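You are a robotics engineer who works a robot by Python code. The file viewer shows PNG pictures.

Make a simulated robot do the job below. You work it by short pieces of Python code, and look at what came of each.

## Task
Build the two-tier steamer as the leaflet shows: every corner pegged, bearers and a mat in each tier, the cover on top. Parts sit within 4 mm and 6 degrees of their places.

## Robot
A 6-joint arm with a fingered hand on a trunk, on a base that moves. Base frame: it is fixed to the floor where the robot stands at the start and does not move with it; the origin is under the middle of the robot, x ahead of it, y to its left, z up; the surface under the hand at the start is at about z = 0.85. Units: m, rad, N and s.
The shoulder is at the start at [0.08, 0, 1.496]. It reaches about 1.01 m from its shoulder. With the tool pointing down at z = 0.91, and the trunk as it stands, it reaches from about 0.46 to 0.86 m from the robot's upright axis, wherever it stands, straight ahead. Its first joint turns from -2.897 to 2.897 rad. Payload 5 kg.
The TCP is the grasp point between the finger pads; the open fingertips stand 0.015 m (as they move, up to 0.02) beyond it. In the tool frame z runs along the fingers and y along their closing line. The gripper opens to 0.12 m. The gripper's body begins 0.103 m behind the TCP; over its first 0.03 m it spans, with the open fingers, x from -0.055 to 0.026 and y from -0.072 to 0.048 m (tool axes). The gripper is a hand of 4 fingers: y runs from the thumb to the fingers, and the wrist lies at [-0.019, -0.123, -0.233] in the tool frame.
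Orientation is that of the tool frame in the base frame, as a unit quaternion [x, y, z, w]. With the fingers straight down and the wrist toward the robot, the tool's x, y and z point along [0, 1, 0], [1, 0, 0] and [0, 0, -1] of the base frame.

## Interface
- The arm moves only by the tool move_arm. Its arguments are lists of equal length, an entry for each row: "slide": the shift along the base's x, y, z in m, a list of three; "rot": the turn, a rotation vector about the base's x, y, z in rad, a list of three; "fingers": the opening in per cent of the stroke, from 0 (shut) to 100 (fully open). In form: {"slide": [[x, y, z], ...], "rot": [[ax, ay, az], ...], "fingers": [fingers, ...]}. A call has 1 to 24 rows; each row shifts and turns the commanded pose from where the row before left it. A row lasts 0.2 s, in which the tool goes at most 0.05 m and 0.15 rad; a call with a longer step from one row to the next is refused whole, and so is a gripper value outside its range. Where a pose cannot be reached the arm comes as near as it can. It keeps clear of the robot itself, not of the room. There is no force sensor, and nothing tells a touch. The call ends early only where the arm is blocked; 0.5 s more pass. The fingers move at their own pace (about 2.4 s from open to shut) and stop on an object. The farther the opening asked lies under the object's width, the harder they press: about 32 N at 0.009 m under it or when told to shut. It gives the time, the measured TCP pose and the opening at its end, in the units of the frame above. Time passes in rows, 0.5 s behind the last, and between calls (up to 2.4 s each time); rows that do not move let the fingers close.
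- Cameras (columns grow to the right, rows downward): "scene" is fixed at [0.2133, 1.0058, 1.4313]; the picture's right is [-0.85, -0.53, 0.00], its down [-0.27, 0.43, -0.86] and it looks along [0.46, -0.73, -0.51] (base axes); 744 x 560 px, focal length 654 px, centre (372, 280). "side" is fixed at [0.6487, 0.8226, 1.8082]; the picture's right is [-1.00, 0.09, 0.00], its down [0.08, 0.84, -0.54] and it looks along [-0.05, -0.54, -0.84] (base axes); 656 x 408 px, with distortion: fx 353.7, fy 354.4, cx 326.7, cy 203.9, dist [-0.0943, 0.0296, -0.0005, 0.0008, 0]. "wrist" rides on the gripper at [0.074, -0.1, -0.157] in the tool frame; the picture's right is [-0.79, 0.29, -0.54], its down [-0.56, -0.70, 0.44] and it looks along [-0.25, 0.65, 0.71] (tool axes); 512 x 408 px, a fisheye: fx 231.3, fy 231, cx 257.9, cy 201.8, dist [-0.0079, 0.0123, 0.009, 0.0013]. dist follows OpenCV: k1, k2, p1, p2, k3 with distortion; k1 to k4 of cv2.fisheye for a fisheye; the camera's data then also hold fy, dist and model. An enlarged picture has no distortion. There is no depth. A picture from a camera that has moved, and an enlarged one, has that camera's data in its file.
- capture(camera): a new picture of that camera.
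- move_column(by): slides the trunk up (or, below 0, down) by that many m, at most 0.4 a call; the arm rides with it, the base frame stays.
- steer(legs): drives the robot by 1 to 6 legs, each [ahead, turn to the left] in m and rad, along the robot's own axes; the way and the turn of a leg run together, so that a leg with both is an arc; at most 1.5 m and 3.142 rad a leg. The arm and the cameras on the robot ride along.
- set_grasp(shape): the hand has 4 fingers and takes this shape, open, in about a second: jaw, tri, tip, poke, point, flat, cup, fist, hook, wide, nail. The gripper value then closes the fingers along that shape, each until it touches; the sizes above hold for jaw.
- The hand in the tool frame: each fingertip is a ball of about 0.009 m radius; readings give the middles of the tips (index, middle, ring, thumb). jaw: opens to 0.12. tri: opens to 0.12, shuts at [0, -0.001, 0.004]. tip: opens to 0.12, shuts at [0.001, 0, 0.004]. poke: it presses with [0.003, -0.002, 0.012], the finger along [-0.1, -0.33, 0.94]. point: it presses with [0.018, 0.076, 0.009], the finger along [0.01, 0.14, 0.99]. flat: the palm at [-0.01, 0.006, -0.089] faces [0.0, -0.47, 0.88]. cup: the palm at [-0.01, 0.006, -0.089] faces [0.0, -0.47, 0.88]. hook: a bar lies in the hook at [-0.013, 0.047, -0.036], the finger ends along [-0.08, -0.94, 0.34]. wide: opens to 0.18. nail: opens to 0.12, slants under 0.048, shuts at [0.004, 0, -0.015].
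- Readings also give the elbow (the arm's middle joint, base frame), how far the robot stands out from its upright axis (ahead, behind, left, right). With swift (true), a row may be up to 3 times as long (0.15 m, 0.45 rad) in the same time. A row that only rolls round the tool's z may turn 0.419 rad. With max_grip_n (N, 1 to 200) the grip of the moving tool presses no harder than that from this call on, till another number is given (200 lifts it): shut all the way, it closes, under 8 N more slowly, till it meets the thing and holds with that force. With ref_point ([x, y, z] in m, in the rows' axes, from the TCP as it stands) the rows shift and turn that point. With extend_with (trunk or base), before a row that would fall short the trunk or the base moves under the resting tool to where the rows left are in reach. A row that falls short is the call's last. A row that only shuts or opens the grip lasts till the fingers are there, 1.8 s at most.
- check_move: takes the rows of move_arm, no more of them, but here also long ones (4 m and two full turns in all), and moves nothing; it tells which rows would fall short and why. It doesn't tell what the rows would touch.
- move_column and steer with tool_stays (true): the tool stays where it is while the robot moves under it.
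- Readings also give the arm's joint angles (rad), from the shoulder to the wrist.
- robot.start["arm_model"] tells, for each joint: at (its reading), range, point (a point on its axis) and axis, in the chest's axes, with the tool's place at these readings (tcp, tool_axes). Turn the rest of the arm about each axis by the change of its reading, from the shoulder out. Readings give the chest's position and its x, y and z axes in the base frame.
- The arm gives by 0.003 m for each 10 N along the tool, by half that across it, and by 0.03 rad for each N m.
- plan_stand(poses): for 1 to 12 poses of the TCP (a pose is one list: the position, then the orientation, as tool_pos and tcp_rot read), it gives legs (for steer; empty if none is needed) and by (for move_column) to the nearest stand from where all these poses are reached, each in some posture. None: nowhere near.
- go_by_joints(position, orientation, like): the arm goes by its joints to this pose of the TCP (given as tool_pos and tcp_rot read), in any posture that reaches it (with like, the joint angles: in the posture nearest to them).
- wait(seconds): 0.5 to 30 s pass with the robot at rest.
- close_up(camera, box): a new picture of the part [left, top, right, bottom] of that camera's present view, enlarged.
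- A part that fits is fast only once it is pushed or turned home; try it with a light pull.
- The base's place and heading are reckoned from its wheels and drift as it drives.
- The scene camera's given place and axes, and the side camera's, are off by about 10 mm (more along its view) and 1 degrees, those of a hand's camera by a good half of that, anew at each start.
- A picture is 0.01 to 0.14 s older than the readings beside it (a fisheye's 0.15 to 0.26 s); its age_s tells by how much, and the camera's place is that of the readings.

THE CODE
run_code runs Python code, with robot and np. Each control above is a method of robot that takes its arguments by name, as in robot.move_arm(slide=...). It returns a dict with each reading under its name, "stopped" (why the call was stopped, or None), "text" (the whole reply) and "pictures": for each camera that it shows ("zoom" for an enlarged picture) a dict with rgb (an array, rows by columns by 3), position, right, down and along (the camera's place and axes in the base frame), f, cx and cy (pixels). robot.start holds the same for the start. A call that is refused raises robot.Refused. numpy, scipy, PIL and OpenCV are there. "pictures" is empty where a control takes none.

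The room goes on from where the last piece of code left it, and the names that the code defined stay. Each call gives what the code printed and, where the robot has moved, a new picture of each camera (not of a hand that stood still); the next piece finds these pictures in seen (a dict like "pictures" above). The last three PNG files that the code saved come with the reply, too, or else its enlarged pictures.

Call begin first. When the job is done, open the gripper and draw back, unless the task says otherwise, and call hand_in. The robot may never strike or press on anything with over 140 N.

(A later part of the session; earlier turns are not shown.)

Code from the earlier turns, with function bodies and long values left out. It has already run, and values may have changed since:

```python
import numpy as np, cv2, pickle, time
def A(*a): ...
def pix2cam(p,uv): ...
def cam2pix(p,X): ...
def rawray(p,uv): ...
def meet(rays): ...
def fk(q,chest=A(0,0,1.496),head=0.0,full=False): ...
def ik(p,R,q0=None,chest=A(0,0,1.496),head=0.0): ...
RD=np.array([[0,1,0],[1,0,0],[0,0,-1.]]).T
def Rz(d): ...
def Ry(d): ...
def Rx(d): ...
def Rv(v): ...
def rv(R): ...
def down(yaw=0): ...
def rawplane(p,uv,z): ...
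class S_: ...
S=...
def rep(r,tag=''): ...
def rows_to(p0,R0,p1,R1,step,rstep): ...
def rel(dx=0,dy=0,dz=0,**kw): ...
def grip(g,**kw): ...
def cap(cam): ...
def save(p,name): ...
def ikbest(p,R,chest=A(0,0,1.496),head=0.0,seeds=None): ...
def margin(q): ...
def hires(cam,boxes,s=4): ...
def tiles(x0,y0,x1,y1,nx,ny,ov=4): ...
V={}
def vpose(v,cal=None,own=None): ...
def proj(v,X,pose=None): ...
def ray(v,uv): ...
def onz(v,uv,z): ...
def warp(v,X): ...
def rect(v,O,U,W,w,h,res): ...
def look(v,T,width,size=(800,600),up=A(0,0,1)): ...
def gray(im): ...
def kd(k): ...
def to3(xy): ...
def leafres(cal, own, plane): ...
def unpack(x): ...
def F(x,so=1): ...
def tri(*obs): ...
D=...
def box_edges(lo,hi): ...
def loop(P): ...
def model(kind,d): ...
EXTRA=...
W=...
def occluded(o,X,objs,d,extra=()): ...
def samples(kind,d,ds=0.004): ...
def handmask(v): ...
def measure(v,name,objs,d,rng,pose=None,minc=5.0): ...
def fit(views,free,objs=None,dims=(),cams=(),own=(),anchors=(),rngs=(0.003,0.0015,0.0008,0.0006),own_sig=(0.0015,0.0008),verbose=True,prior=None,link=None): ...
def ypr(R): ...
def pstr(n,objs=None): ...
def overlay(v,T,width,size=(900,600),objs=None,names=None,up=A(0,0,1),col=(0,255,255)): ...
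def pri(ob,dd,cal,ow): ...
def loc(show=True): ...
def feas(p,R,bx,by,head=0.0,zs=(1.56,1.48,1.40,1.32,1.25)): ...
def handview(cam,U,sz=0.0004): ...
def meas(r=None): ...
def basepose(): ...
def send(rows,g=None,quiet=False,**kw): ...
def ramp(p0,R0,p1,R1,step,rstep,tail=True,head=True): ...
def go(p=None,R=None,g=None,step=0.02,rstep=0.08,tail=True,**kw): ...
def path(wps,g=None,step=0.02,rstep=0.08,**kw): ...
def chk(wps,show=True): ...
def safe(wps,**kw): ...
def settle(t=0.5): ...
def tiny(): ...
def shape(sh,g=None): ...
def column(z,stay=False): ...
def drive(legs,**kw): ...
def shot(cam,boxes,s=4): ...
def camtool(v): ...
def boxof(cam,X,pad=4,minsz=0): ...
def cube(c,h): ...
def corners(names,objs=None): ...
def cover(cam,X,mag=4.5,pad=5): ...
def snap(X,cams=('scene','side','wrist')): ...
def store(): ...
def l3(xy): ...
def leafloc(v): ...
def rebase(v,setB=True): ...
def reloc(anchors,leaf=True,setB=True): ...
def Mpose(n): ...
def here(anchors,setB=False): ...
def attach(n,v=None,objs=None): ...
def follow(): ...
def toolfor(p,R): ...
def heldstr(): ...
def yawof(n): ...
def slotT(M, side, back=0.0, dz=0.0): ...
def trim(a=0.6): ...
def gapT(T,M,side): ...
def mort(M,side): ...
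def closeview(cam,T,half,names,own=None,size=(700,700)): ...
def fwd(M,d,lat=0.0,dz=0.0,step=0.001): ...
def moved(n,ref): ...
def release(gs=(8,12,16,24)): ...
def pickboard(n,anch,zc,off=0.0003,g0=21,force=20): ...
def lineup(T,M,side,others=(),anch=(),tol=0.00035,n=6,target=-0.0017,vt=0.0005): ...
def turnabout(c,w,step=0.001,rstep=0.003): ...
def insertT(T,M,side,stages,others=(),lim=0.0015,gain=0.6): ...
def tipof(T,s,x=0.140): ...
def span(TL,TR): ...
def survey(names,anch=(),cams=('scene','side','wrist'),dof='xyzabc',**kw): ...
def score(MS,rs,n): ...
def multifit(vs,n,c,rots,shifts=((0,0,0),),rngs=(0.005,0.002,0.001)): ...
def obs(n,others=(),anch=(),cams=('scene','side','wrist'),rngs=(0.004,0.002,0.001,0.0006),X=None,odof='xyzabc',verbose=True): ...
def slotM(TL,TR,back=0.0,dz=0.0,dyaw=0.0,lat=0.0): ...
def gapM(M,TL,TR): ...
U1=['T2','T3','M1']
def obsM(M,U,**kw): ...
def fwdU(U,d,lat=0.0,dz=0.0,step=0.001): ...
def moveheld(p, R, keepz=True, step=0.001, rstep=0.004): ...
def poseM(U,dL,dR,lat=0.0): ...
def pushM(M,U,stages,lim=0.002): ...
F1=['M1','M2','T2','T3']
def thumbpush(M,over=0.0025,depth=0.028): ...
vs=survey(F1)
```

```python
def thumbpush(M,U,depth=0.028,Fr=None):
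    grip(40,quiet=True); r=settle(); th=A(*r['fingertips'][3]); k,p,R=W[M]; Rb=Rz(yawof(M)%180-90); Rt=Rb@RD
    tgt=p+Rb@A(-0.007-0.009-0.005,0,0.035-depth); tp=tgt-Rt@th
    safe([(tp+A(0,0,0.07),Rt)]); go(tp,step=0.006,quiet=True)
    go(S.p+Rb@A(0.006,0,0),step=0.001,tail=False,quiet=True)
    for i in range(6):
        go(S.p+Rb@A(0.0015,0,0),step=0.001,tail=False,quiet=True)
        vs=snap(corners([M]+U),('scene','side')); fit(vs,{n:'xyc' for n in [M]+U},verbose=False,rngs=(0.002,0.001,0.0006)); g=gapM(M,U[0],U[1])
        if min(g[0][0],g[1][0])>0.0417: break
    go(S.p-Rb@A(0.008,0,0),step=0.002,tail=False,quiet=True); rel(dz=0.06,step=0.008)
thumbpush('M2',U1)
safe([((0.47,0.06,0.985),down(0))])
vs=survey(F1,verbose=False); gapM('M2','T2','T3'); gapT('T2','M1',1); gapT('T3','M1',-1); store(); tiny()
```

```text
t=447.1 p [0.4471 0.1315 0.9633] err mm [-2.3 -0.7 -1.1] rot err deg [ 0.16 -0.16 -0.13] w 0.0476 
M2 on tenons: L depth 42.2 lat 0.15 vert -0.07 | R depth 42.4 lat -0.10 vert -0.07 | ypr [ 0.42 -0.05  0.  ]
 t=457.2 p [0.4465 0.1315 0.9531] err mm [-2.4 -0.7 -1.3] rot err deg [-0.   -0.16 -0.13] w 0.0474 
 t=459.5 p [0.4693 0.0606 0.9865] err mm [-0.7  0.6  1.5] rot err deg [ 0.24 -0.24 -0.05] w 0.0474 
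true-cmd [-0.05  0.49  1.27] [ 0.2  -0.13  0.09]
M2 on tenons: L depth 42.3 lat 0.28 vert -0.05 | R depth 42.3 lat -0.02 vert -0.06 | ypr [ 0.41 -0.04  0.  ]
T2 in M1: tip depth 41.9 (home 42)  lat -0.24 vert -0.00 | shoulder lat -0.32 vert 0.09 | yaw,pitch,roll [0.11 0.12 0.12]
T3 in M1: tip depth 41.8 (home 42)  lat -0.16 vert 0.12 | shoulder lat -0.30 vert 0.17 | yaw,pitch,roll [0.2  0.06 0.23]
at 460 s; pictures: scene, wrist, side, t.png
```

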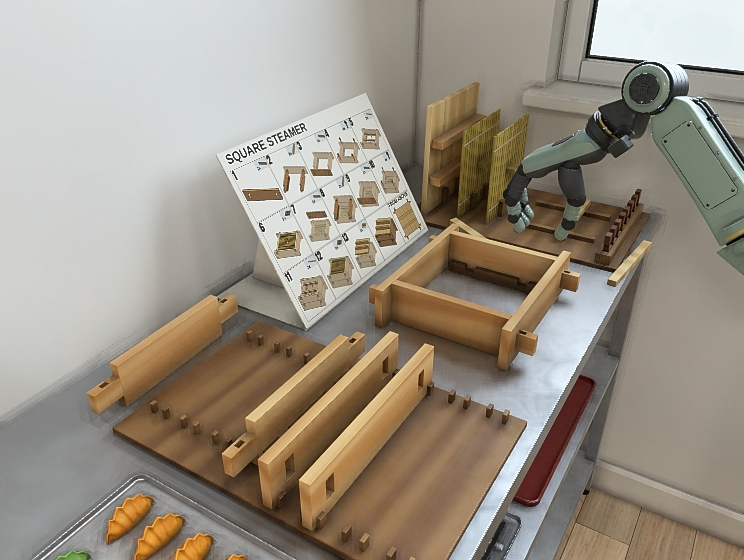

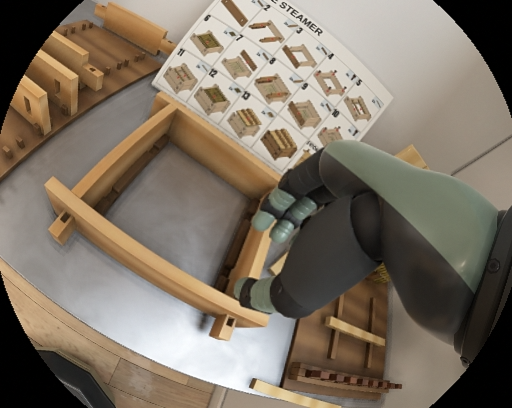

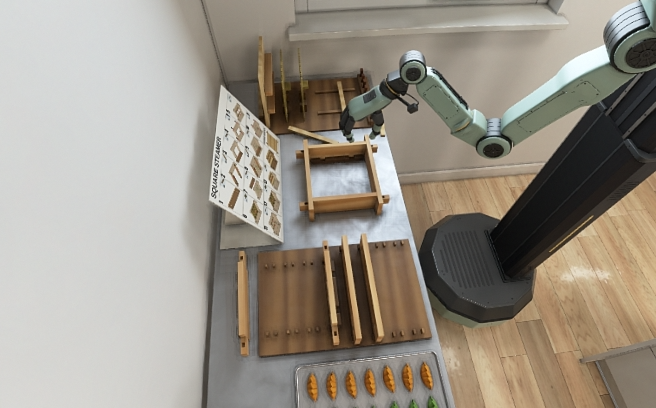

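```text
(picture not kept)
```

```python
shape('tip',20)
safe([((0.45,-0.10,0.99),down(0)),((0.43,-0.21,0.97),down(0))])
settle(); V['w11']=shot('wrist',tiles(60,130,330,400,3,3),5)
fit([V['w11']],{},anchors=F1,own=[0],own_sig=(0.004,0.003),verbose=False); rebase(V['w11'],False)
a=look(V['w11'],(0.405,-0.17,0.895),0.13,(800,600)); b=look(V['scene2'],(0.405,-0.19,0.895),0.12,(700,600)); save(np.hstack([a['rgb'],b['rgb']]),'a.png')
c=look(V['scene2'],(0.66,-0.41,1.05),0.25,(500,400)); d=look(V['side2'],(0.66,-0.41,1.05),0.25,(500,400)); save(np.hstack([c['rgb'],d['rgb']]),'b.png')
```

```text
tip 0.0253
 t=469.2 p [ 0.4287 -0.2111  0.9681] err mm [-1.3 -1.1 -1.9] rot err deg [-0.32  0.16 -0.05] w 0.0256 
true-cmd [-0.39 -1.95 -0.92] [-0.18 -0.07  0.02]
at 470 s; pictures: scene, wrist, side, a.png, b.png
```

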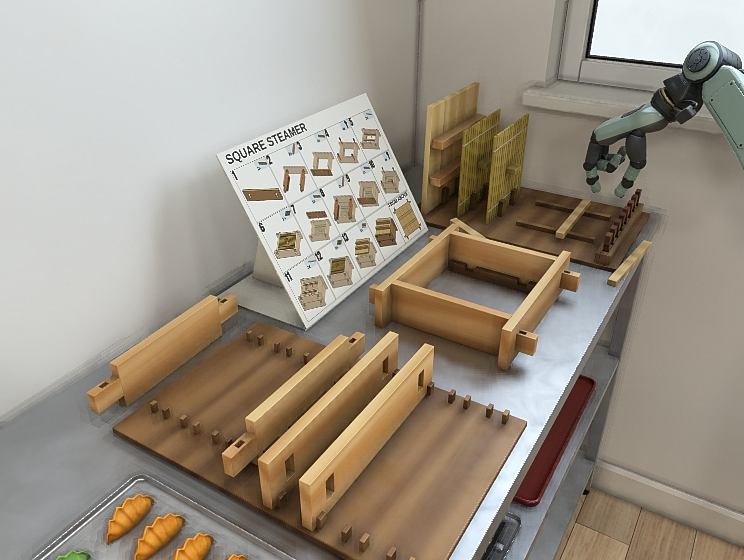

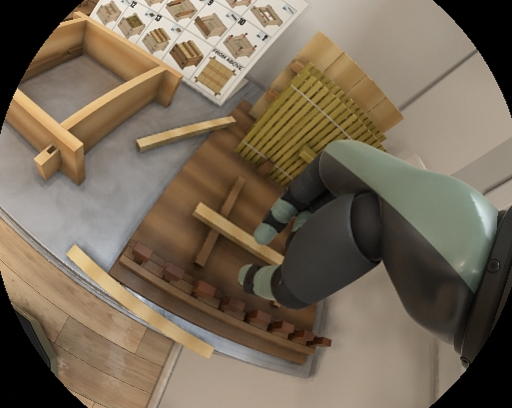

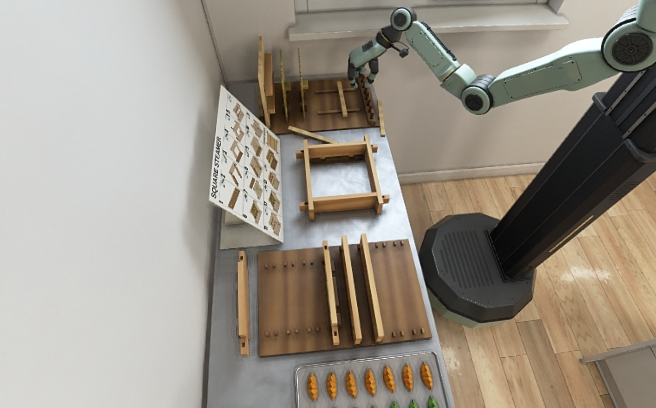

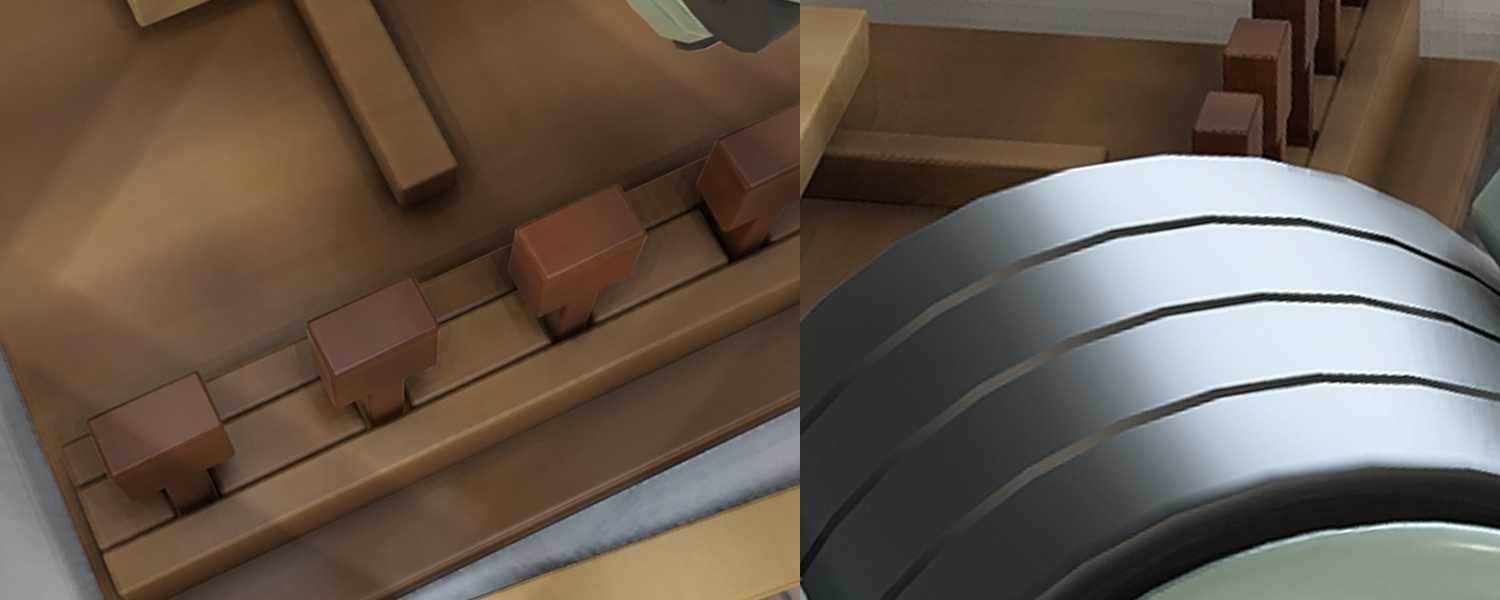

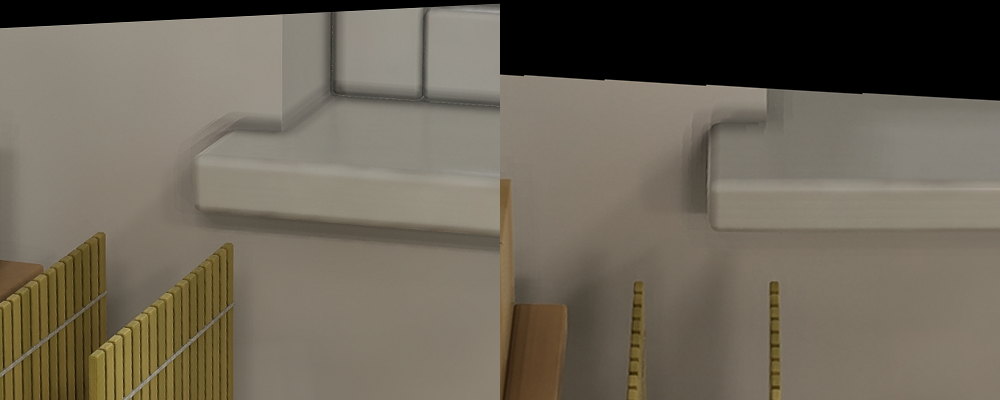

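```python
print('sill',tri((c,(196,158)),(d,(209,183))),tri((c,(197,207)),(d,(212,229))),tri((c,(283,131)),(d,(267,122))))
vsP=[shot('scene',tiles(590,175,660,275,1,2),6),shot('side',tiles(350,60,392,135,1,2),6),V['w11']]
b=look(vsP[0],(0.405,-0.21,0.895),0.12,(700,700)); save(b,'a.png')
print(onz(a,[(88,420),(196,371),(223,424),(108,476),(305,324),(415,277),(439,326),(330,374)],0.908))
```

```text
sill (array([ 0.6795, -0.3833,  1.0762]), array([0.3, 0.3])) (array([ 0.678 , -0.3797,  1.0522]), array([0.5, 0.5])) (array([ 0.6515, -0.437 ,  1.0798]), array([0.3, 0.3]))
[[ 0.4032 -0.1179  0.908 ]
 [ 0.4035 -0.1354  0.908 ]
 [ 0.3942 -0.1359  0.908 ]
 [ 0.394  -0.1175  0.908 ]
 [ 0.4034 -0.1533  0.908 ]
 [ 0.4033 -0.1717  0.908 ]
 [ 0.3945 -0.1717  0.908 ]
 [ 0.3946 -0.1535  0.908 ]]
at 470 s; pictures: a.png
```

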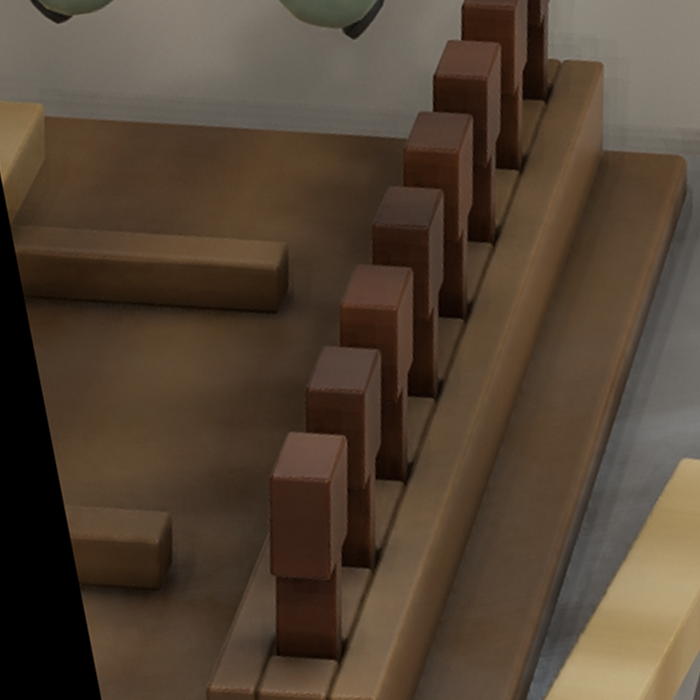

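```python
Ps=[tri((b,p),(a,q)) for p,q in [((272,477),(88,420)),((329,480),(108,476)),((347,436),(223,424)),((289,433),(196,371))]]
for x in Ps: print(x)
c0=np.mean([x[0] for x in Ps],0)
# peg frame: origin at the middle of the head's top; x narrow way of the head
D.update(Px=0.0093,Py=0.018,Pz=0.018,Sx=0.0093,Sy=0.006,Sz=0.034)
EXTRA['P']=lambda d:[(A(-d['Px']/2,-d['Py']/2,-d['Pz']),A(d['Px']/2,d['Py']/2,0)),(A(-d['Sx']/2,-d['Sy']/2,-d['Pz']-d['Sz']),A(d['Sx']/2,d['Sy']/2,-d['Pz']+0.001))]
EXTRA['blk']=lambda d:[(A(-0.012,-0.14,-0.008),A(0.012,0.14,0.008))]
for i in range(8): W['P%d'%i]=['P',c0+Rz(0.6)@A(0,-0.0357*i,0),Rz(0.6)]
W['blk']=['blk',A(c0[0]+0.0013,c0[1]-0.125,0.867),Rz(0.6)]
PN=['P%d'%i for i in range(8)]
fit(vsP,{n:'xyz' for n in PN},rngs=(0.002,0.001),verbose=False)
fit(vsP,{n:'xyzabc' for n in PN},dims=['Px','Py','Pz','Sx','Sy'],rngs=(0.001,0.0006,0.0005))
save(np.hstack([overlay(vsP[2],(0.40,-0.17,0.895),0.13,(700,600),names=PN)['rgb'],overlay(vsP[0],(0.40,-0.21,0.895),0.12,(600,600),names=PN)['rgb']]),'a.png')
```

```text
(array([ 0.4018, -0.1183,  0.9128]), array([0.1, 0.1]))
(array([ 0.3925, -0.118 ,  0.9132]), array([0., 0.]))
(array([ 0.3927, -0.1359,  0.9129]), array([0., 0.]))
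(array([ 0.402 , -0.1354,  0.9129]), array([0.2, 0.2]))
P0 p(mm) [ 397.3 -127.   913. ] ypr [ 0.83 -0.12  0.13] | sc:31/46 si:27/46 wr:24/36 | sd [0.1 0.2 0.2 8.2 5.9 8. ]
P1 p(mm) [ 397.5 -161.8  913. ] ypr [ 0.61 -0.39 -0.18] | sc:31/39 si:23/40 wr:34/41 | sd [0.1 0.2 0.2 7.5 6.2 8.1]
P2 p(mm) [ 398.  -197.2  912.6] ypr [ 0.73 -0.31 -0.17] | sc:27/39 si:19/40 wr:31/42 | sd [0.1 0.2 0.3 8.3 6.3 8.2]
P3 p(mm) [ 398.3 -232.6  912.5] ypr [ 0.7  -0.42 -0.31] | sc:29/39 si:24/40 wr:29/44 | sd [0.1 0.3 0.3 8.6 6.1 8.3]
P4 p(mm) [ 398.8 -268.4  912. ] ypr [ 0.77 -0.11 -0.08] | sc:26/37 si:10/22 wr:23/42 | sd [0.2 0.4 0.4 9.4 7.4 8.7]
P5 p(mm) [ 398.8 -303.2  912.3] ypr [ 0.77 -0.2  -0.22] | sc:11/37 si:14/25 wr:31/42 | sd [0.2 0.4 0.4 9.3 6.9 8.9]
P6 p(mm) [ 399.3 -338.7  912.4] ypr [ 0.7   0.28 -0.09] | sc:11/37 si:15/28 wr:21/40 | sd [0.2 0.6 0.4 9.7 7.7 9.1]
P7 p(mm) [ 401.4 -382.7  909.1] ypr [ 0.65 -0.1   0.13] | sc:29/37 wr:15/42 | sd [0.3 1.7 0.8 9.6 7.3 8.3]
{'Px': np.float64(9.44), 'Py': np.float64(17.56), 'Pz': np.float64(19.06), 'Sx': np.float64(9.58), 'Sy': np.float64(6.54)}
at 470 s; pictures: a.png
```

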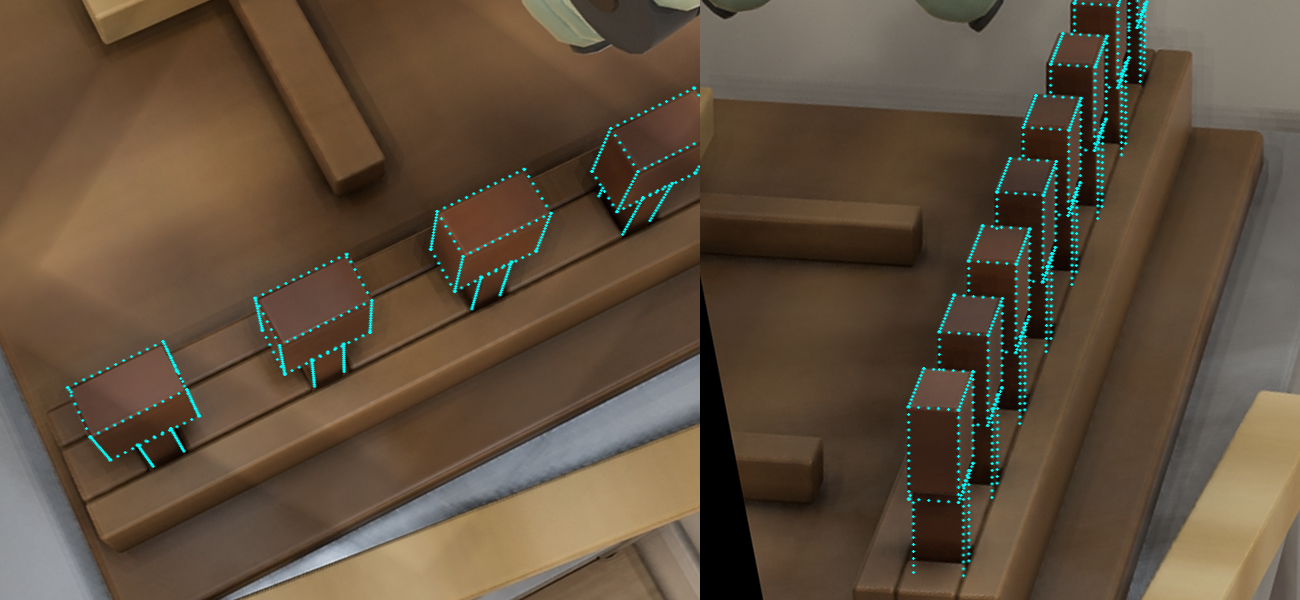

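```python
D['Sz']=0.035
for i in range(8): W['P%d'%i]=['P',A(0.3972+0.00037*i,-0.1268-0.03535*i,0.9129),Rz(0.6)]
def obsP(n,anch,rngs=(0.003,0.0015,0.0008,0.0005),cams=('scene','side','wrist'),verbose=True,extra=None,free=None):
    follow(); X=cube(W[n][1]-A(0,0,0.03),(0.018,0.018,0.036)); settle()
    if extra is not None: X=np.r_[X,extra]
    vs=[shot(c,[boxof(c,X,3,minsz=60)] if c!='wrist' else [boxof(c,X,3)]+tiles(40,30,330,400,1,2),6 if c!='wrist' else 5) for c in cams]
    wi=[i for i,v in enumerate(vs) if v['cam']=='wrist']
    if wi: fit([vs[wi[0]]],{},anchors=anch,own=[0],own_sig=(0.003,0.002),rngs=(0.003,0.0012,0.0006),verbose=False)
    k0=list(W[n]); best=(-1,None)
    for w in [(0,0,0),(4,0,0),(-4,0,0),(0,4,0),(0,-4,0),(8,0,0),(-8,0,0),(0,8,0),(0,-8,0)]:
        Rw=Rv(np.radians(w)); c=k0[1]-0.007*k0[2][:,2]; W[n]=[k0[0],c+Rw@(k0[1]-c),Rw@k0[2]]
        MS,rs=fit(vs,{n:'xyzabc'},rngs=rngs[:-1],verbose=False); s=score(MS,rs,n)
        if s>best[0]: best=(s,list(W[n]))
        if s>0.62: break
    W[n]=best[1]
    fr={n:'xyzabc'}; fr.update(free or {})
    fit(vs,fr,anchors=[a for a in anch if a not in fr],own=wi,own_sig=(0.003,0.002),rngs=rngs[-2:],verbose=verbose)
    if wi:
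        attach(n,vs[wi[0]]); p,R=camtool(vs[wi[0]]); S.dev=(p-S.p,rv(R@S.R.T))
        if verbose: print(heldstr(),'| true-cmd',np.round(S.dev[0]*1000,2),np.round(np.degrees(S.dev[1]),2))
    return vs
def showP(vs,n,names=None,name='a.png',w=0.085,sz=450):
    save(np.hstack([overlay(v,W[n][1]-A(0,0,0.03),w,(sz,sz),names=names or [n])['rgb'] for v in vs]),name)
def pickpeg(n,anch,force=10):
    grip(18,quiet=True); p=W[n][1]; RG=down(0.6); PG=p+A(0.0002,-0.0005,-0.003)
    safe([((PG[0],PG[1],0.975),RG),(PG+A(0,0,0.028),RG)])
    settle(); v=shot('wrist',tiles(40,30,330,400,1,2),4); fit([v],{},anchors=anch+[k for k in PN if W[k][1][1]<-0.1],own=[0],own_sig=(0.003,0.002),rngs=(0.003,0.0012,0.0006),verbose=False); rebase(v,False)
    go(PG,RG,step=0.003)
    grip(0,max_grip_n=force,quiet=True); r=settle(); print(r['grip_width'],r['fingertips'][0],r['fingertips'][3]); attach(n)
    rel(dz=0.024,step=0.003,tail=False); rel(dz=0.04,step=0.008)
pickpeg('P0',F1)
vs=obsP('P0',F1+PN[1:]); showP(vs,'P0')
```

```text
t=473.4 p [ 0.397  -0.1261  0.9385] err mm [-0.4  1.2  0.6] rot err deg [-0.    0.16 -0.33] w 0.0192 
true-cmd [0.41 1.13 0.82] [-0.11  0.12 -0.09]
 t=476.6 p [ 0.3972 -0.1279  0.9081] err mm [-0.2 -0.6 -1.8] rot err deg [-0.    0.   -0.33] w 0.0192 
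0.0058 [0.0018, 0.0112, 0.0046] [-0.0001, -0.0121, 0.0032]
 t=480.3 p [ 0.3977 -0.1284  0.9323] err mm [ 0.3 -1.1 -1.6] rot err deg [-0.    0.   -0.33] w 0.0041 
 t=482.9 p [ 0.3973 -0.1267  0.9741] err mm [-0.1  0.6  0.2] rot err deg [-0.    0.   -0.33] w 0.0042 
P0 p(mm) [ 400.2 -126.6  979.9] ypr [ 1.88  2.41 -0.63] | sc:26/36 si:21/28 wr:25/39 | sd [0.2 0.3 0.3 6.9 6.1 9.2]
own 2 [-0.04 -0.03  0.25] [ 1.58 -0.29  0.84]
P0 in tool [ 1.   1.8 -5.9], rot [ 2.25 -0.55 -1.39] | true-cmd [ 1.02 -0.31  0.17] [-0.12  0.15 -0.1 ]
at 483 s; pictures: scene, wrist, side, a.png
```

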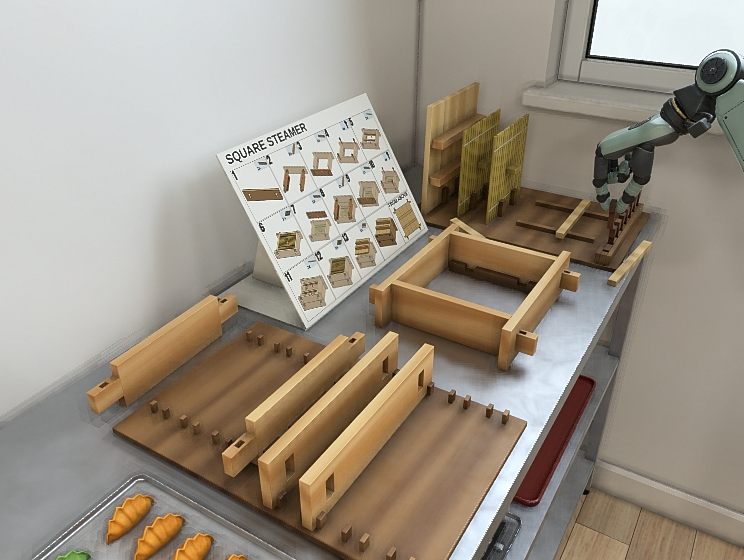

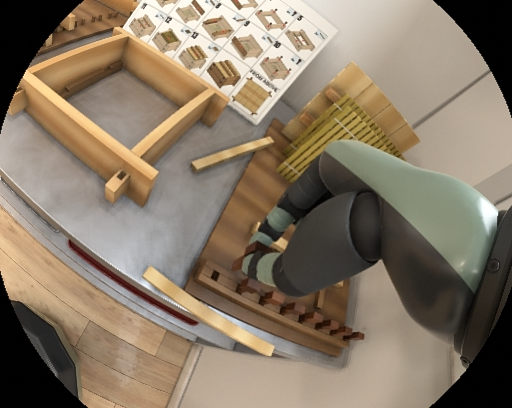

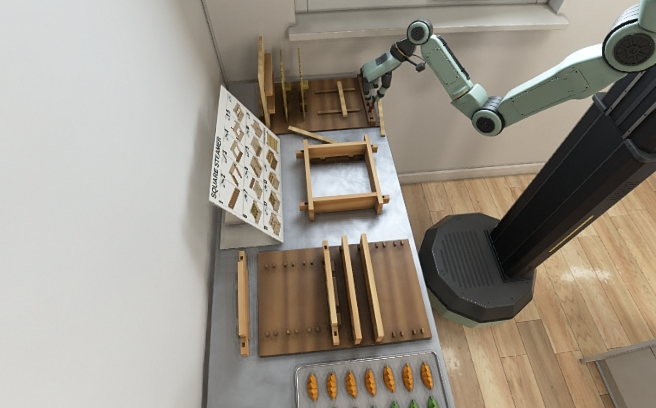

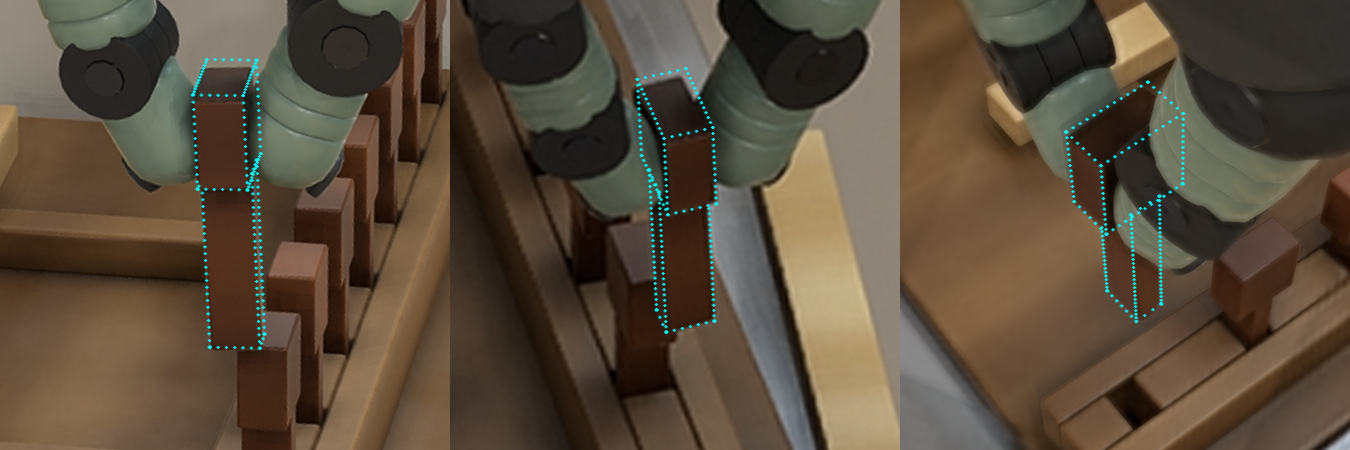

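```python
def hole(T,s):
    k,p,R=W[T]; a=R[:,0]*np.sign(R[0,0]); yw=np.degrees(np.arctan2(a[1],a[0]))
    return p+s*a*(D['BL']/2+D['hx']+0.0002)+A(0,0,0.015),Rz(yw)
def pegtip(n): return W[n][1]-W[n][2][:,2]*(D['Pz']+D['Sz'])
def pegpose(T,s,h): 
    c,R=hole(T,s); return c+A(0,0,h+D['Pz']+D['Sz']),R
def gapP(n,T,s):
    c,R=hole(T,s); t=R.T@(pegtip(n)-c); e=ypr(R.T@W[n][2])
    if t[2]<0: ax=R.T@W[n][2][:,2]; m=t-ax*t[2]/ax[2]
    else: m=t
    print('%s tip x %.2f y %.2f h %.2f | at mouth %.2f %.2f | ypr %s'%(n,*(t*1000),*(m[:2]*1000),np.round(e,1))); return t,e
trim(0.6)
tp,tR=toolfor(*pegpose('T3',-1,0.012))
safe([((0.40,-0.06,0.99),tR),((tp[0],tp[1],0.99),tR),(tp,tR)],step=0.012)
vs=obsP('P0',F1,extra=cube(hole('T3',-1)[0],0.02))
fit(vs,{'P0':'xyzabc'},dims=['Px','Py','Pz','Sx','Sy','Sz'],rngs=(0.001,0.0006,0.0005)); gapP('P0','T3',-1)
showP(vs,'P0',['P0','T3','M2'],w=0.1)
```

```text
t=488.5 p [0.4222 0.0253 0.9593] err mm [-1.1 -0.4 -0.1] rot err deg [ 0.57 -0.19 -0.23] w 0.0042 
P0 p(mm) [424.5  27.2 965. ] ypr [-0.    0.6   0.49] | sc:30/36 si:23/26 wr:24/51 | sd [0.3 0.3 0.3 6.5 6.2 9.3]
own 2 [ 0.06 -0.04  0.3 ] [ 0.35 -1.26  0.6 ]
P0 in tool [ 2.   1.4 -6.4], rot [ 3.   -0.51 -0.65] | true-cmd [ 0.01 -0.3  -0.93] [ 0.44 -0.15  0.12]
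P0 p(mm) [424.5  27.3 963.7] ypr [-0.16  0.52  1.02] | sc:35/38 si:20/27 wr:37/48 | sd [0.2 0.3 0.4 7.7 5.9 9.5]
{'Px': np.float64(9.03), 'Py': np.float64(17.39), 'Pz': np.float64(17.63), 'Sx': np.float64(9.77), 'Sy': np.float64(5.24), 'Sz': np.float64(35.81)}
P0 tip x -0.84 y 1.74 h 11.04 | at mouth -0.84 1.74 | ypr [-0.8  0.5  1. ]
at 489 s; pictures: scene, wrist, side, a.png
```

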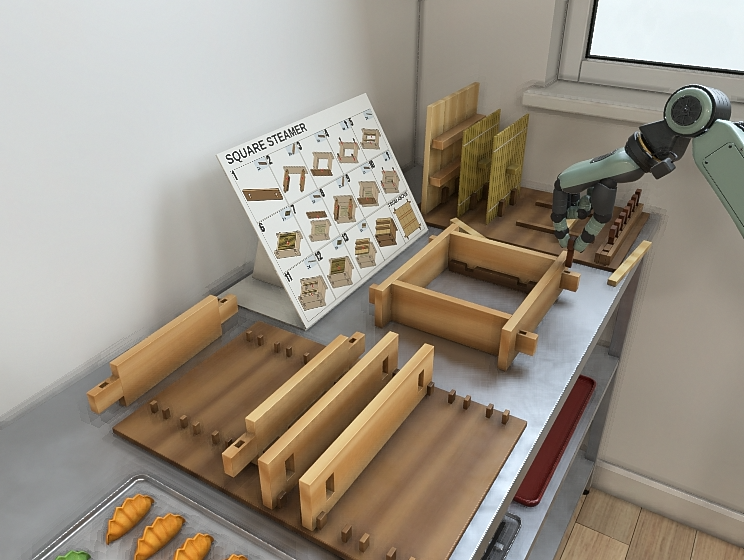

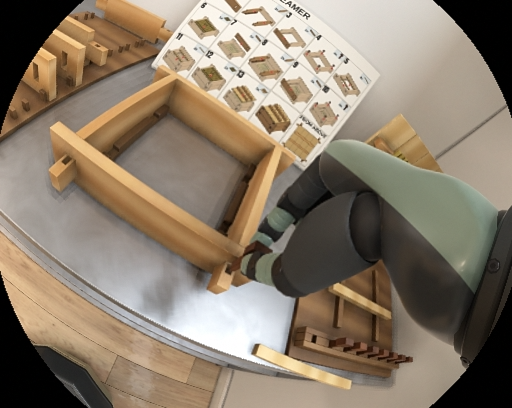

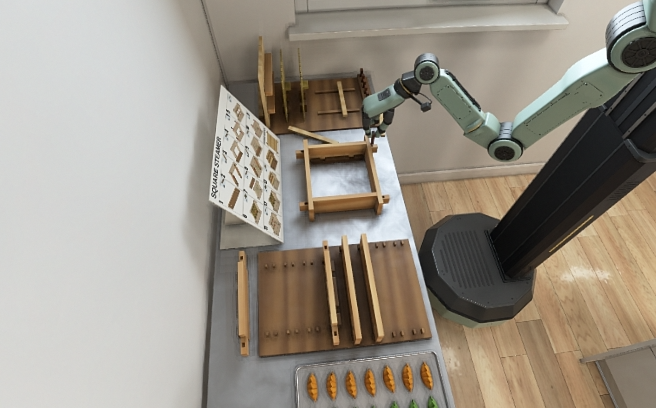

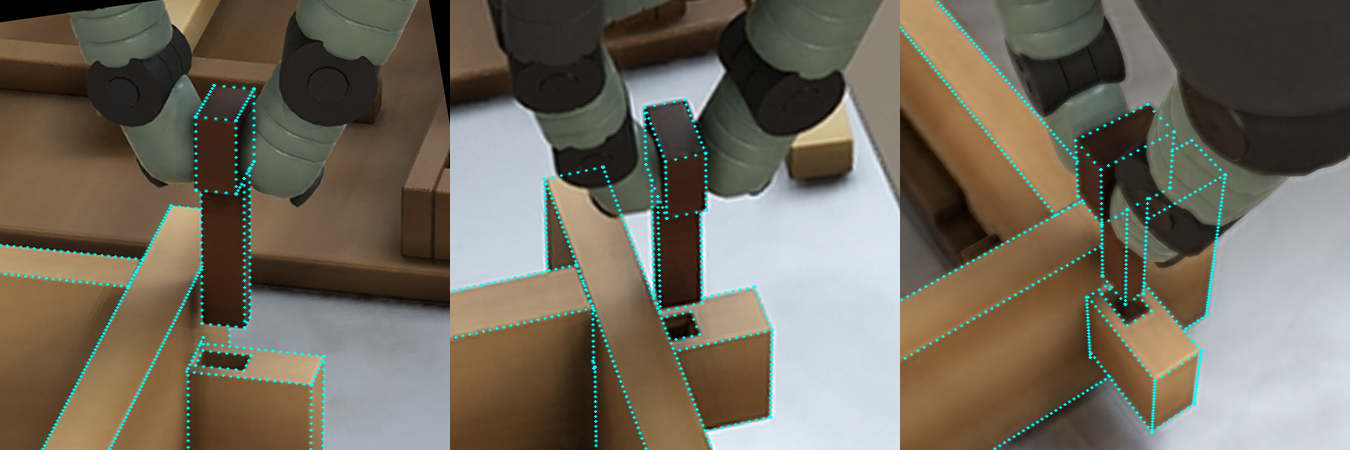

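```python
vsA=vs; pA=list(W['P0'])
safe([((S.p[0],S.p[1],0.99),S.R),((0.47,0.14,1.0),down(-55))],step=0.012,rstep=0.05)
D.update(Px=0.0094,Py=0.0175,Pz=0.018,Sx=0.0095,Sy=0.0058,Sz=0.0358)
vs=obsP('P0',F1)
l=look(vs[0],W['P0'][1]-A(0,0,0.027),0.07,(700,700)); l2=look(vs[2],W['P0'][1]-A(0,0,0.027),0.06,(700,700))
save(np.hstack([l['rgb'],l2['rgb']]),'a.png')
```

```text
t=495.0 p [0.4671 0.1407 0.9974] err mm [-2.9  0.7 -2.6] rot err deg [ 0.06 -0.58 -0.01] w 0.0042 
P0 p(mm) [ 470.4  139.6 1004.1] ypr [-53.96   2.7    0.27] | sc:31/38 si:18/27 wr:32/52 | sd [0.2 0.4 0.4 6.9 4.3 8.9]
own 2 [-0.12 -0.04  0.22] [-0.32  1.69  0.66]
P0 in tool [ 1.1  1.9 -5. ], rot [ 3.01 -0.21 -0.81] | true-cmd [-1.6   0.56 -0.96] [ 0.01 -0.55  0.21]
at 496 s; pictures: scene, wrist, side, a.png
```

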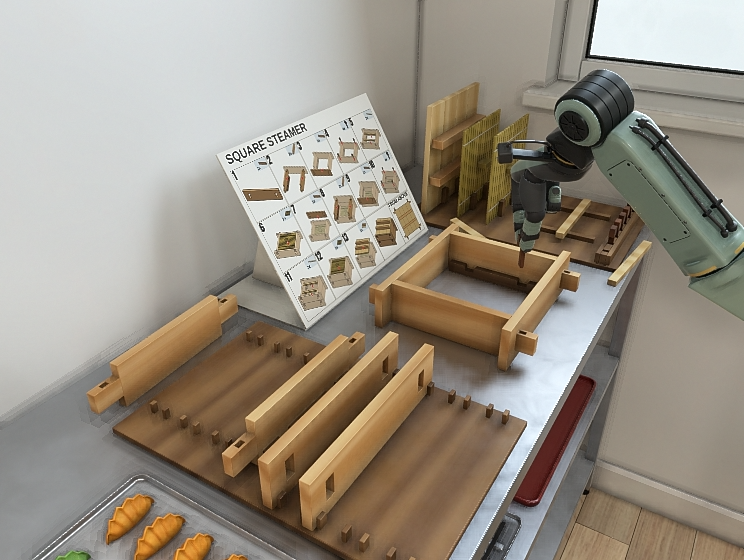

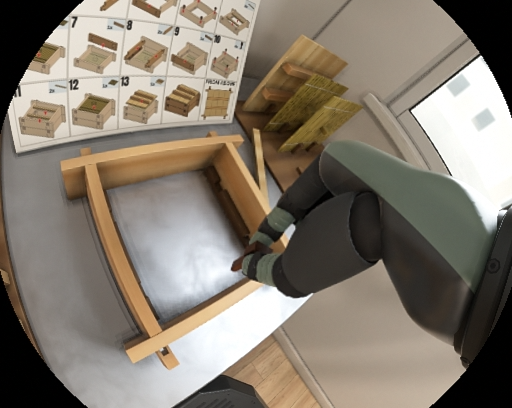

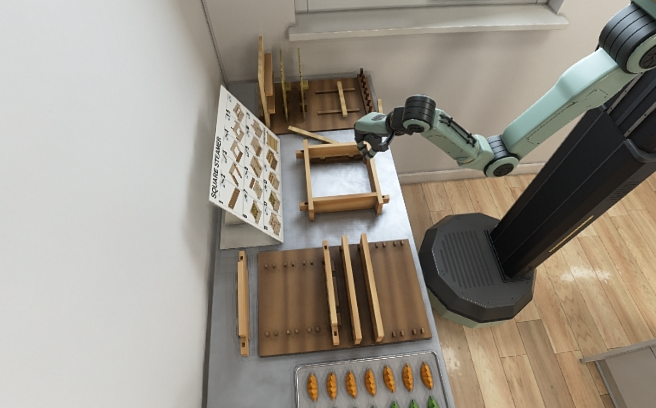

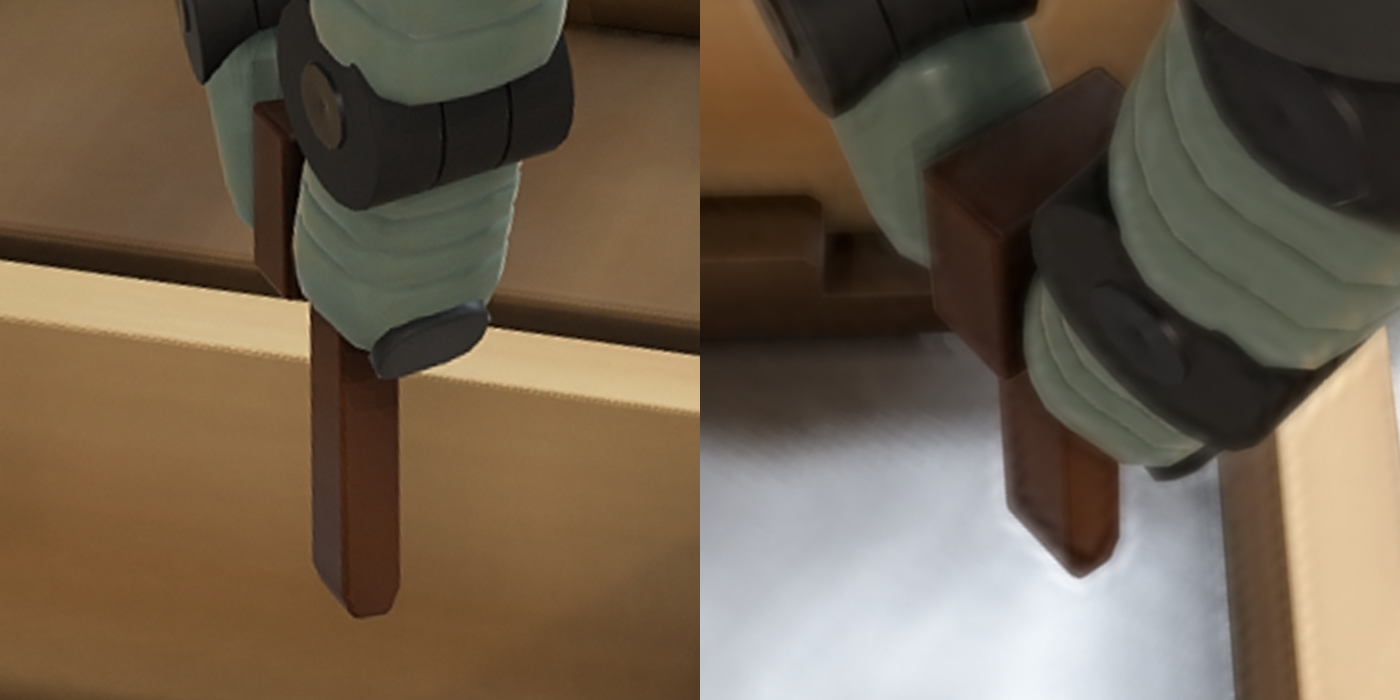

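```python
_model0=model if '_model0' not in globals() else _model0
D.update(Sc=0.003,St=0.0036)
def model(kind,d):
    if kind!='P': return _model0(kind,d)
    B=EXTRA['P'](d); E=box_edges(*B[0]); x=d['Sx']/2; y=d['Sy']/2; z0=-d['Pz']; z2=z0-d['Sz']; z1=z2+d['Sc']; t=d['St']/2
    for i in(-1,1):
        for j in(-1,1): E+=[(A(i*x,j*y,z0),A(i*x,j*y,z1)),(A(i*x,j*y,z1),A(i*x,j*t,z2))]
        E+=[(A(-x,i*y,z1),A(x,i*y,z1))]
    E+=loop([(-x,-t,z2),(x,-t,z2),(x,t,z2),(-x,t,z2)])
    return np.array(E),[B[0],(A(-x,-y,z1),A(x,y,z0+0.001)),(A(-x,-t,z2),A(x,t,z1))]
D.update(Sy=0.006,Sz=0.036)
fit(vs,{'P0':'xyzabc'},dims=['Sx','Sy','Sz','Pz','St','Px','Py'],rngs=(0.001,0.0006,0.0005,0.0004)); attach('P0',vs[2]); print(heldstr())
showP(vs,'P0',w=0.07)
```

```text
P0 p(mm) [ 470.4  139.4 1003.8] ypr [-53.73   3.07   0.32] | sc:36/42 si:29/33 wr:41/53 | sd [0.2 0.5 0.6 9.  5.  9.2]
{'Sx': np.float64(8.72), 'Sy': np.float64(6.32), 'Sz': np.float64(36.69), 'Pz': np.float64(17.98), 'St': np.float64(2.5), 'Px': np.float64(9.48), 'Py': np.float64(17.48)}
P0 in tool [ 1.   2.1 -4.7], rot [ 3.38 -0.16 -1.04]
at 496 s; pictures: a.png
```

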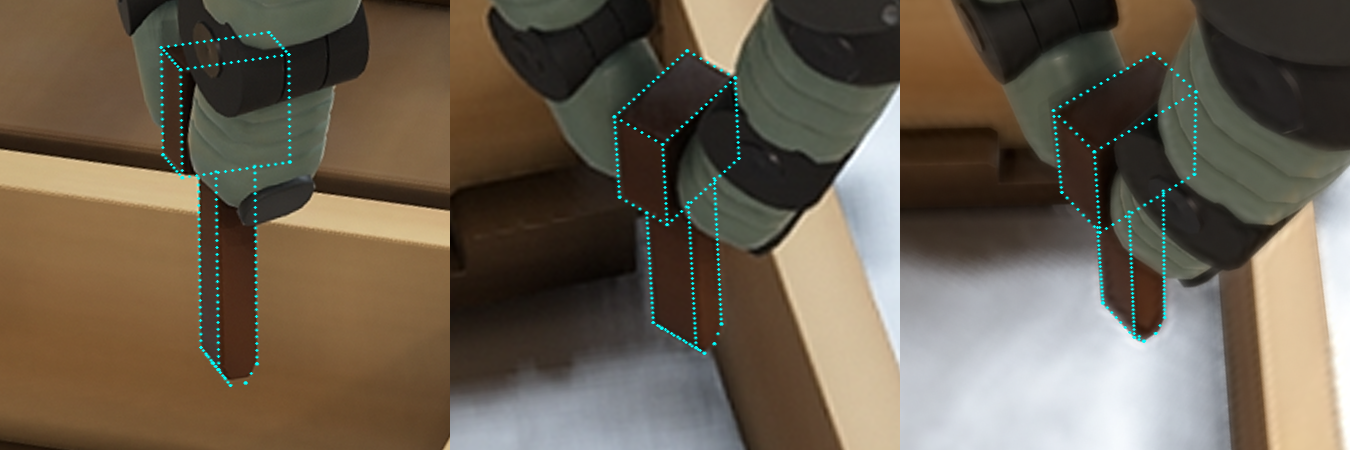

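```python
D.update(Sx=0.0094,Px=0.0094,Sy=0.006,Sz=0.036,Pz=0.018,St=0.0034,Py=0.0175)
fit(vs,{'P0':'xyzabc'},rngs=(0.001,0.0006)); attach('P0',vs[2]); trim(0.5)
tp,tR=toolfor(*pegpose('T3',-1,0.026)); tp=tp-A(0.001,0,0)
safe([((tp[0],tp[1],0.995),tR),(tp,tR)],step=0.012,rstep=0.05)
vs=obsP('P0',F1,extra=cube(hole('T3',-1)[0],0.02)); gapP('P0','T3',-1); trim(0.6)
tp,tR=toolfor(*pegpose('T3',-1,0.003)); go(tp-A(0.0004,0,0),tR,step=0.003,rstep=0.004)
vs=obsP('P0',F1,extra=cube(hole('T3',-1)[0],0.02)); gapP('P0','T3',-1)
showP(vs,'P0',['P0','T3','M2'],w=0.08)
```

```text
P0 p(mm) [ 470.4  139.3 1003.7] ypr [-53.74   3.09   0.52] | sc:33/42 si:23/34 wr:40/56 | sd [0.2 0.4 0.4 6.  3.9 8.7]
 t=502.0 p [0.422  0.0243 0.9734] err mm [ 0.1 -1.4 -1.1] rot err deg [-0.14  0.   -0.61] w 0.0043 
P0 p(mm) [423.4  26.6 980. ] ypr [ 0.93 -1.08  0.22] | sc:30/46 si:28/35 wr:44/56 | sd [0.2 0.3 0.2 5.3 4.8 9. ]
own 2 [-0.03  0.07  0.33] [ 1.46 -1.55  0.45]
P0 in tool [ 1.2  0.8 -5.4], rot [ 2.34  0.39 -1.65] | true-cmd [ 0.99 -0.27  0.08] [-0.09 -0.02 -0.31]
P0 tip x -0.48 y 0.29 h 26.74 | at mouth -0.48 0.29 | ypr [ 0.3 -1.1  0.2]
 t=504.9 p [0.4223 0.0251 0.9505] err mm [-1.6 -0.2 -0.4] rot err deg [-0.29 -0.24  0.18] w 0.0062 
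P0 p(mm) [425.3  27.4 955.9] ypr [ 1.12 -0.05 -0.22] | sc:33/45 si:17/23 wr:35/59 | sd [0.2 0.3 0.3 6.  5.1 9.1]
own 2 [-0.07 -0.01  0.36] [ 1.32 -0.44  0.13]
P0 in tool [ 1.3  0.6 -5.7], rot [ 2.51  0.49 -1.82] | true-cmd [ 1.04  0.7  -0.66] [-0.31 -0.23  0.34]
P0 tip x 0.49 y 0.63 h 2.68 | at mouth 0.49 0.63 | ypr [ 0.5 -0.1 -0.2]
at 505 s; pictures: scene, wrist, side, a.png
```

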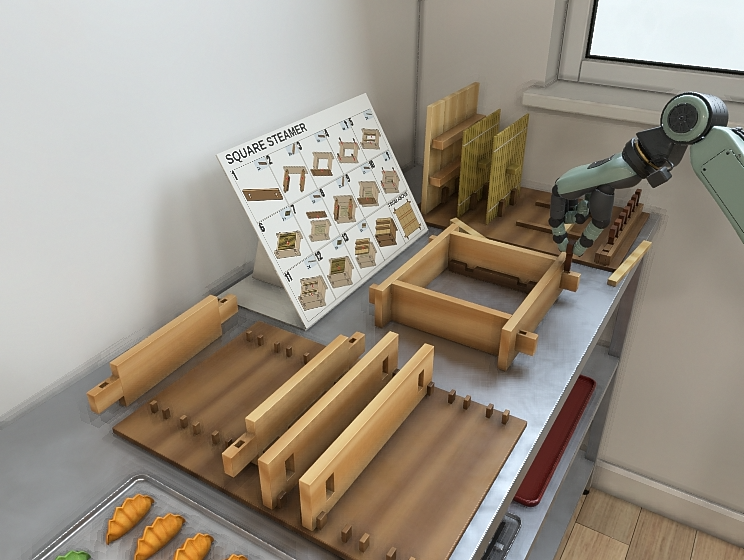

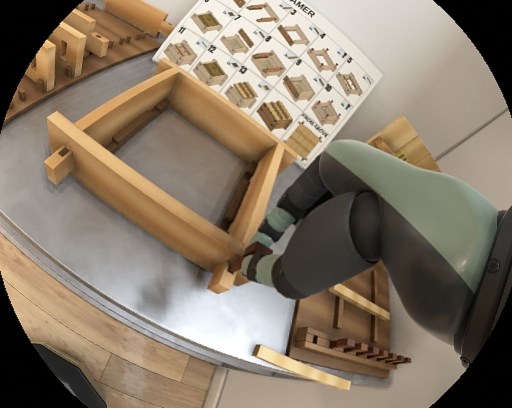

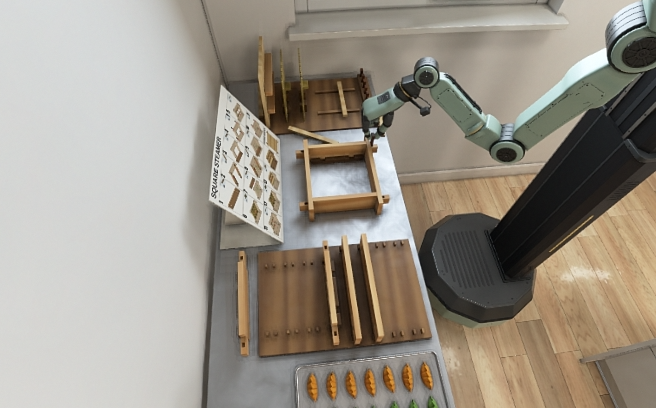

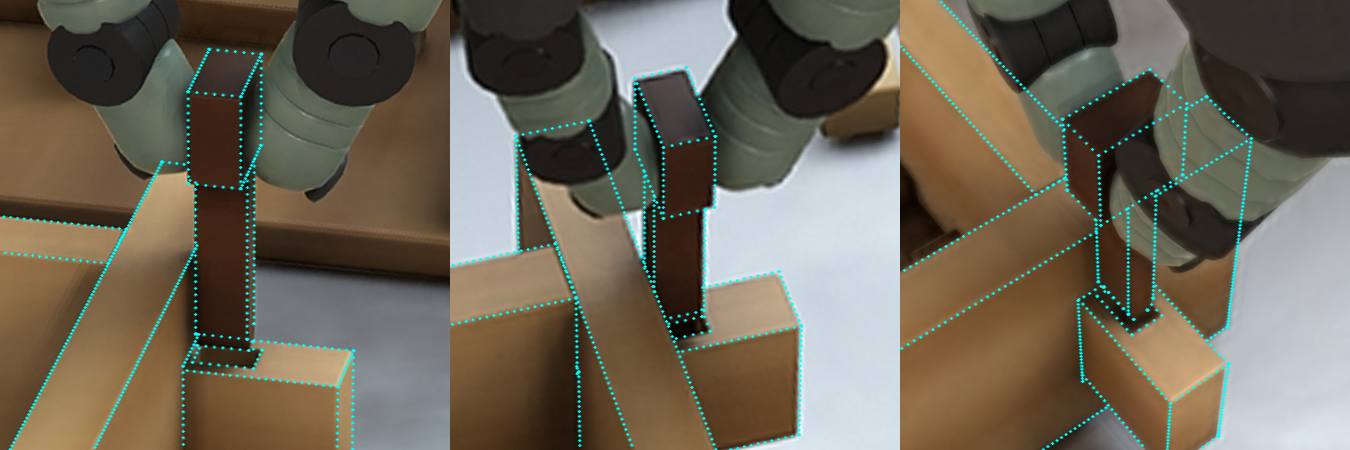

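```python
rel(-0.0002,-0.0003,-0.007,step=0.001,tail=False)
vs=obsP('P0',F1,extra=cube(hole('T3',-1)[0],0.02)); t,e=gapP('P0','T3',-1)
showP(vs,'P0',['P0','T3','M2'],w=0.08,sz=350)
```

```text
t=507.3 p [0.4226 0.0261 0.9417] err mm [-1.1  1.1 -2.2] rot err deg [-0.12  0.4   0.02] w 0.0063 
P0 p(mm) [423.8  27.4 947.9] ypr [ 1.45 -1.27 -0.12] | sc:22/32 si:15/16 wr:27/47 | sd [0.2 0.3 0.3 7.5 6.1 9.1]
own 2 [-0.01 -0.03  0.28] [ 1.55 -0.86  0.06]
P0 in tool [ 1.2  0.5 -5.2], rot [ 0.89  0.52 -2.14] | true-cmd [-0.2   1.16 -1.12] [-0.21  0.18  0.34]
P0 tip x 0.16 y 0.75 h -5.35 | at mouth 0.04 0.76 | ypr [ 0.8 -1.3 -0.1]
at 508 s; pictures: scene, wrist, side, a.png
```

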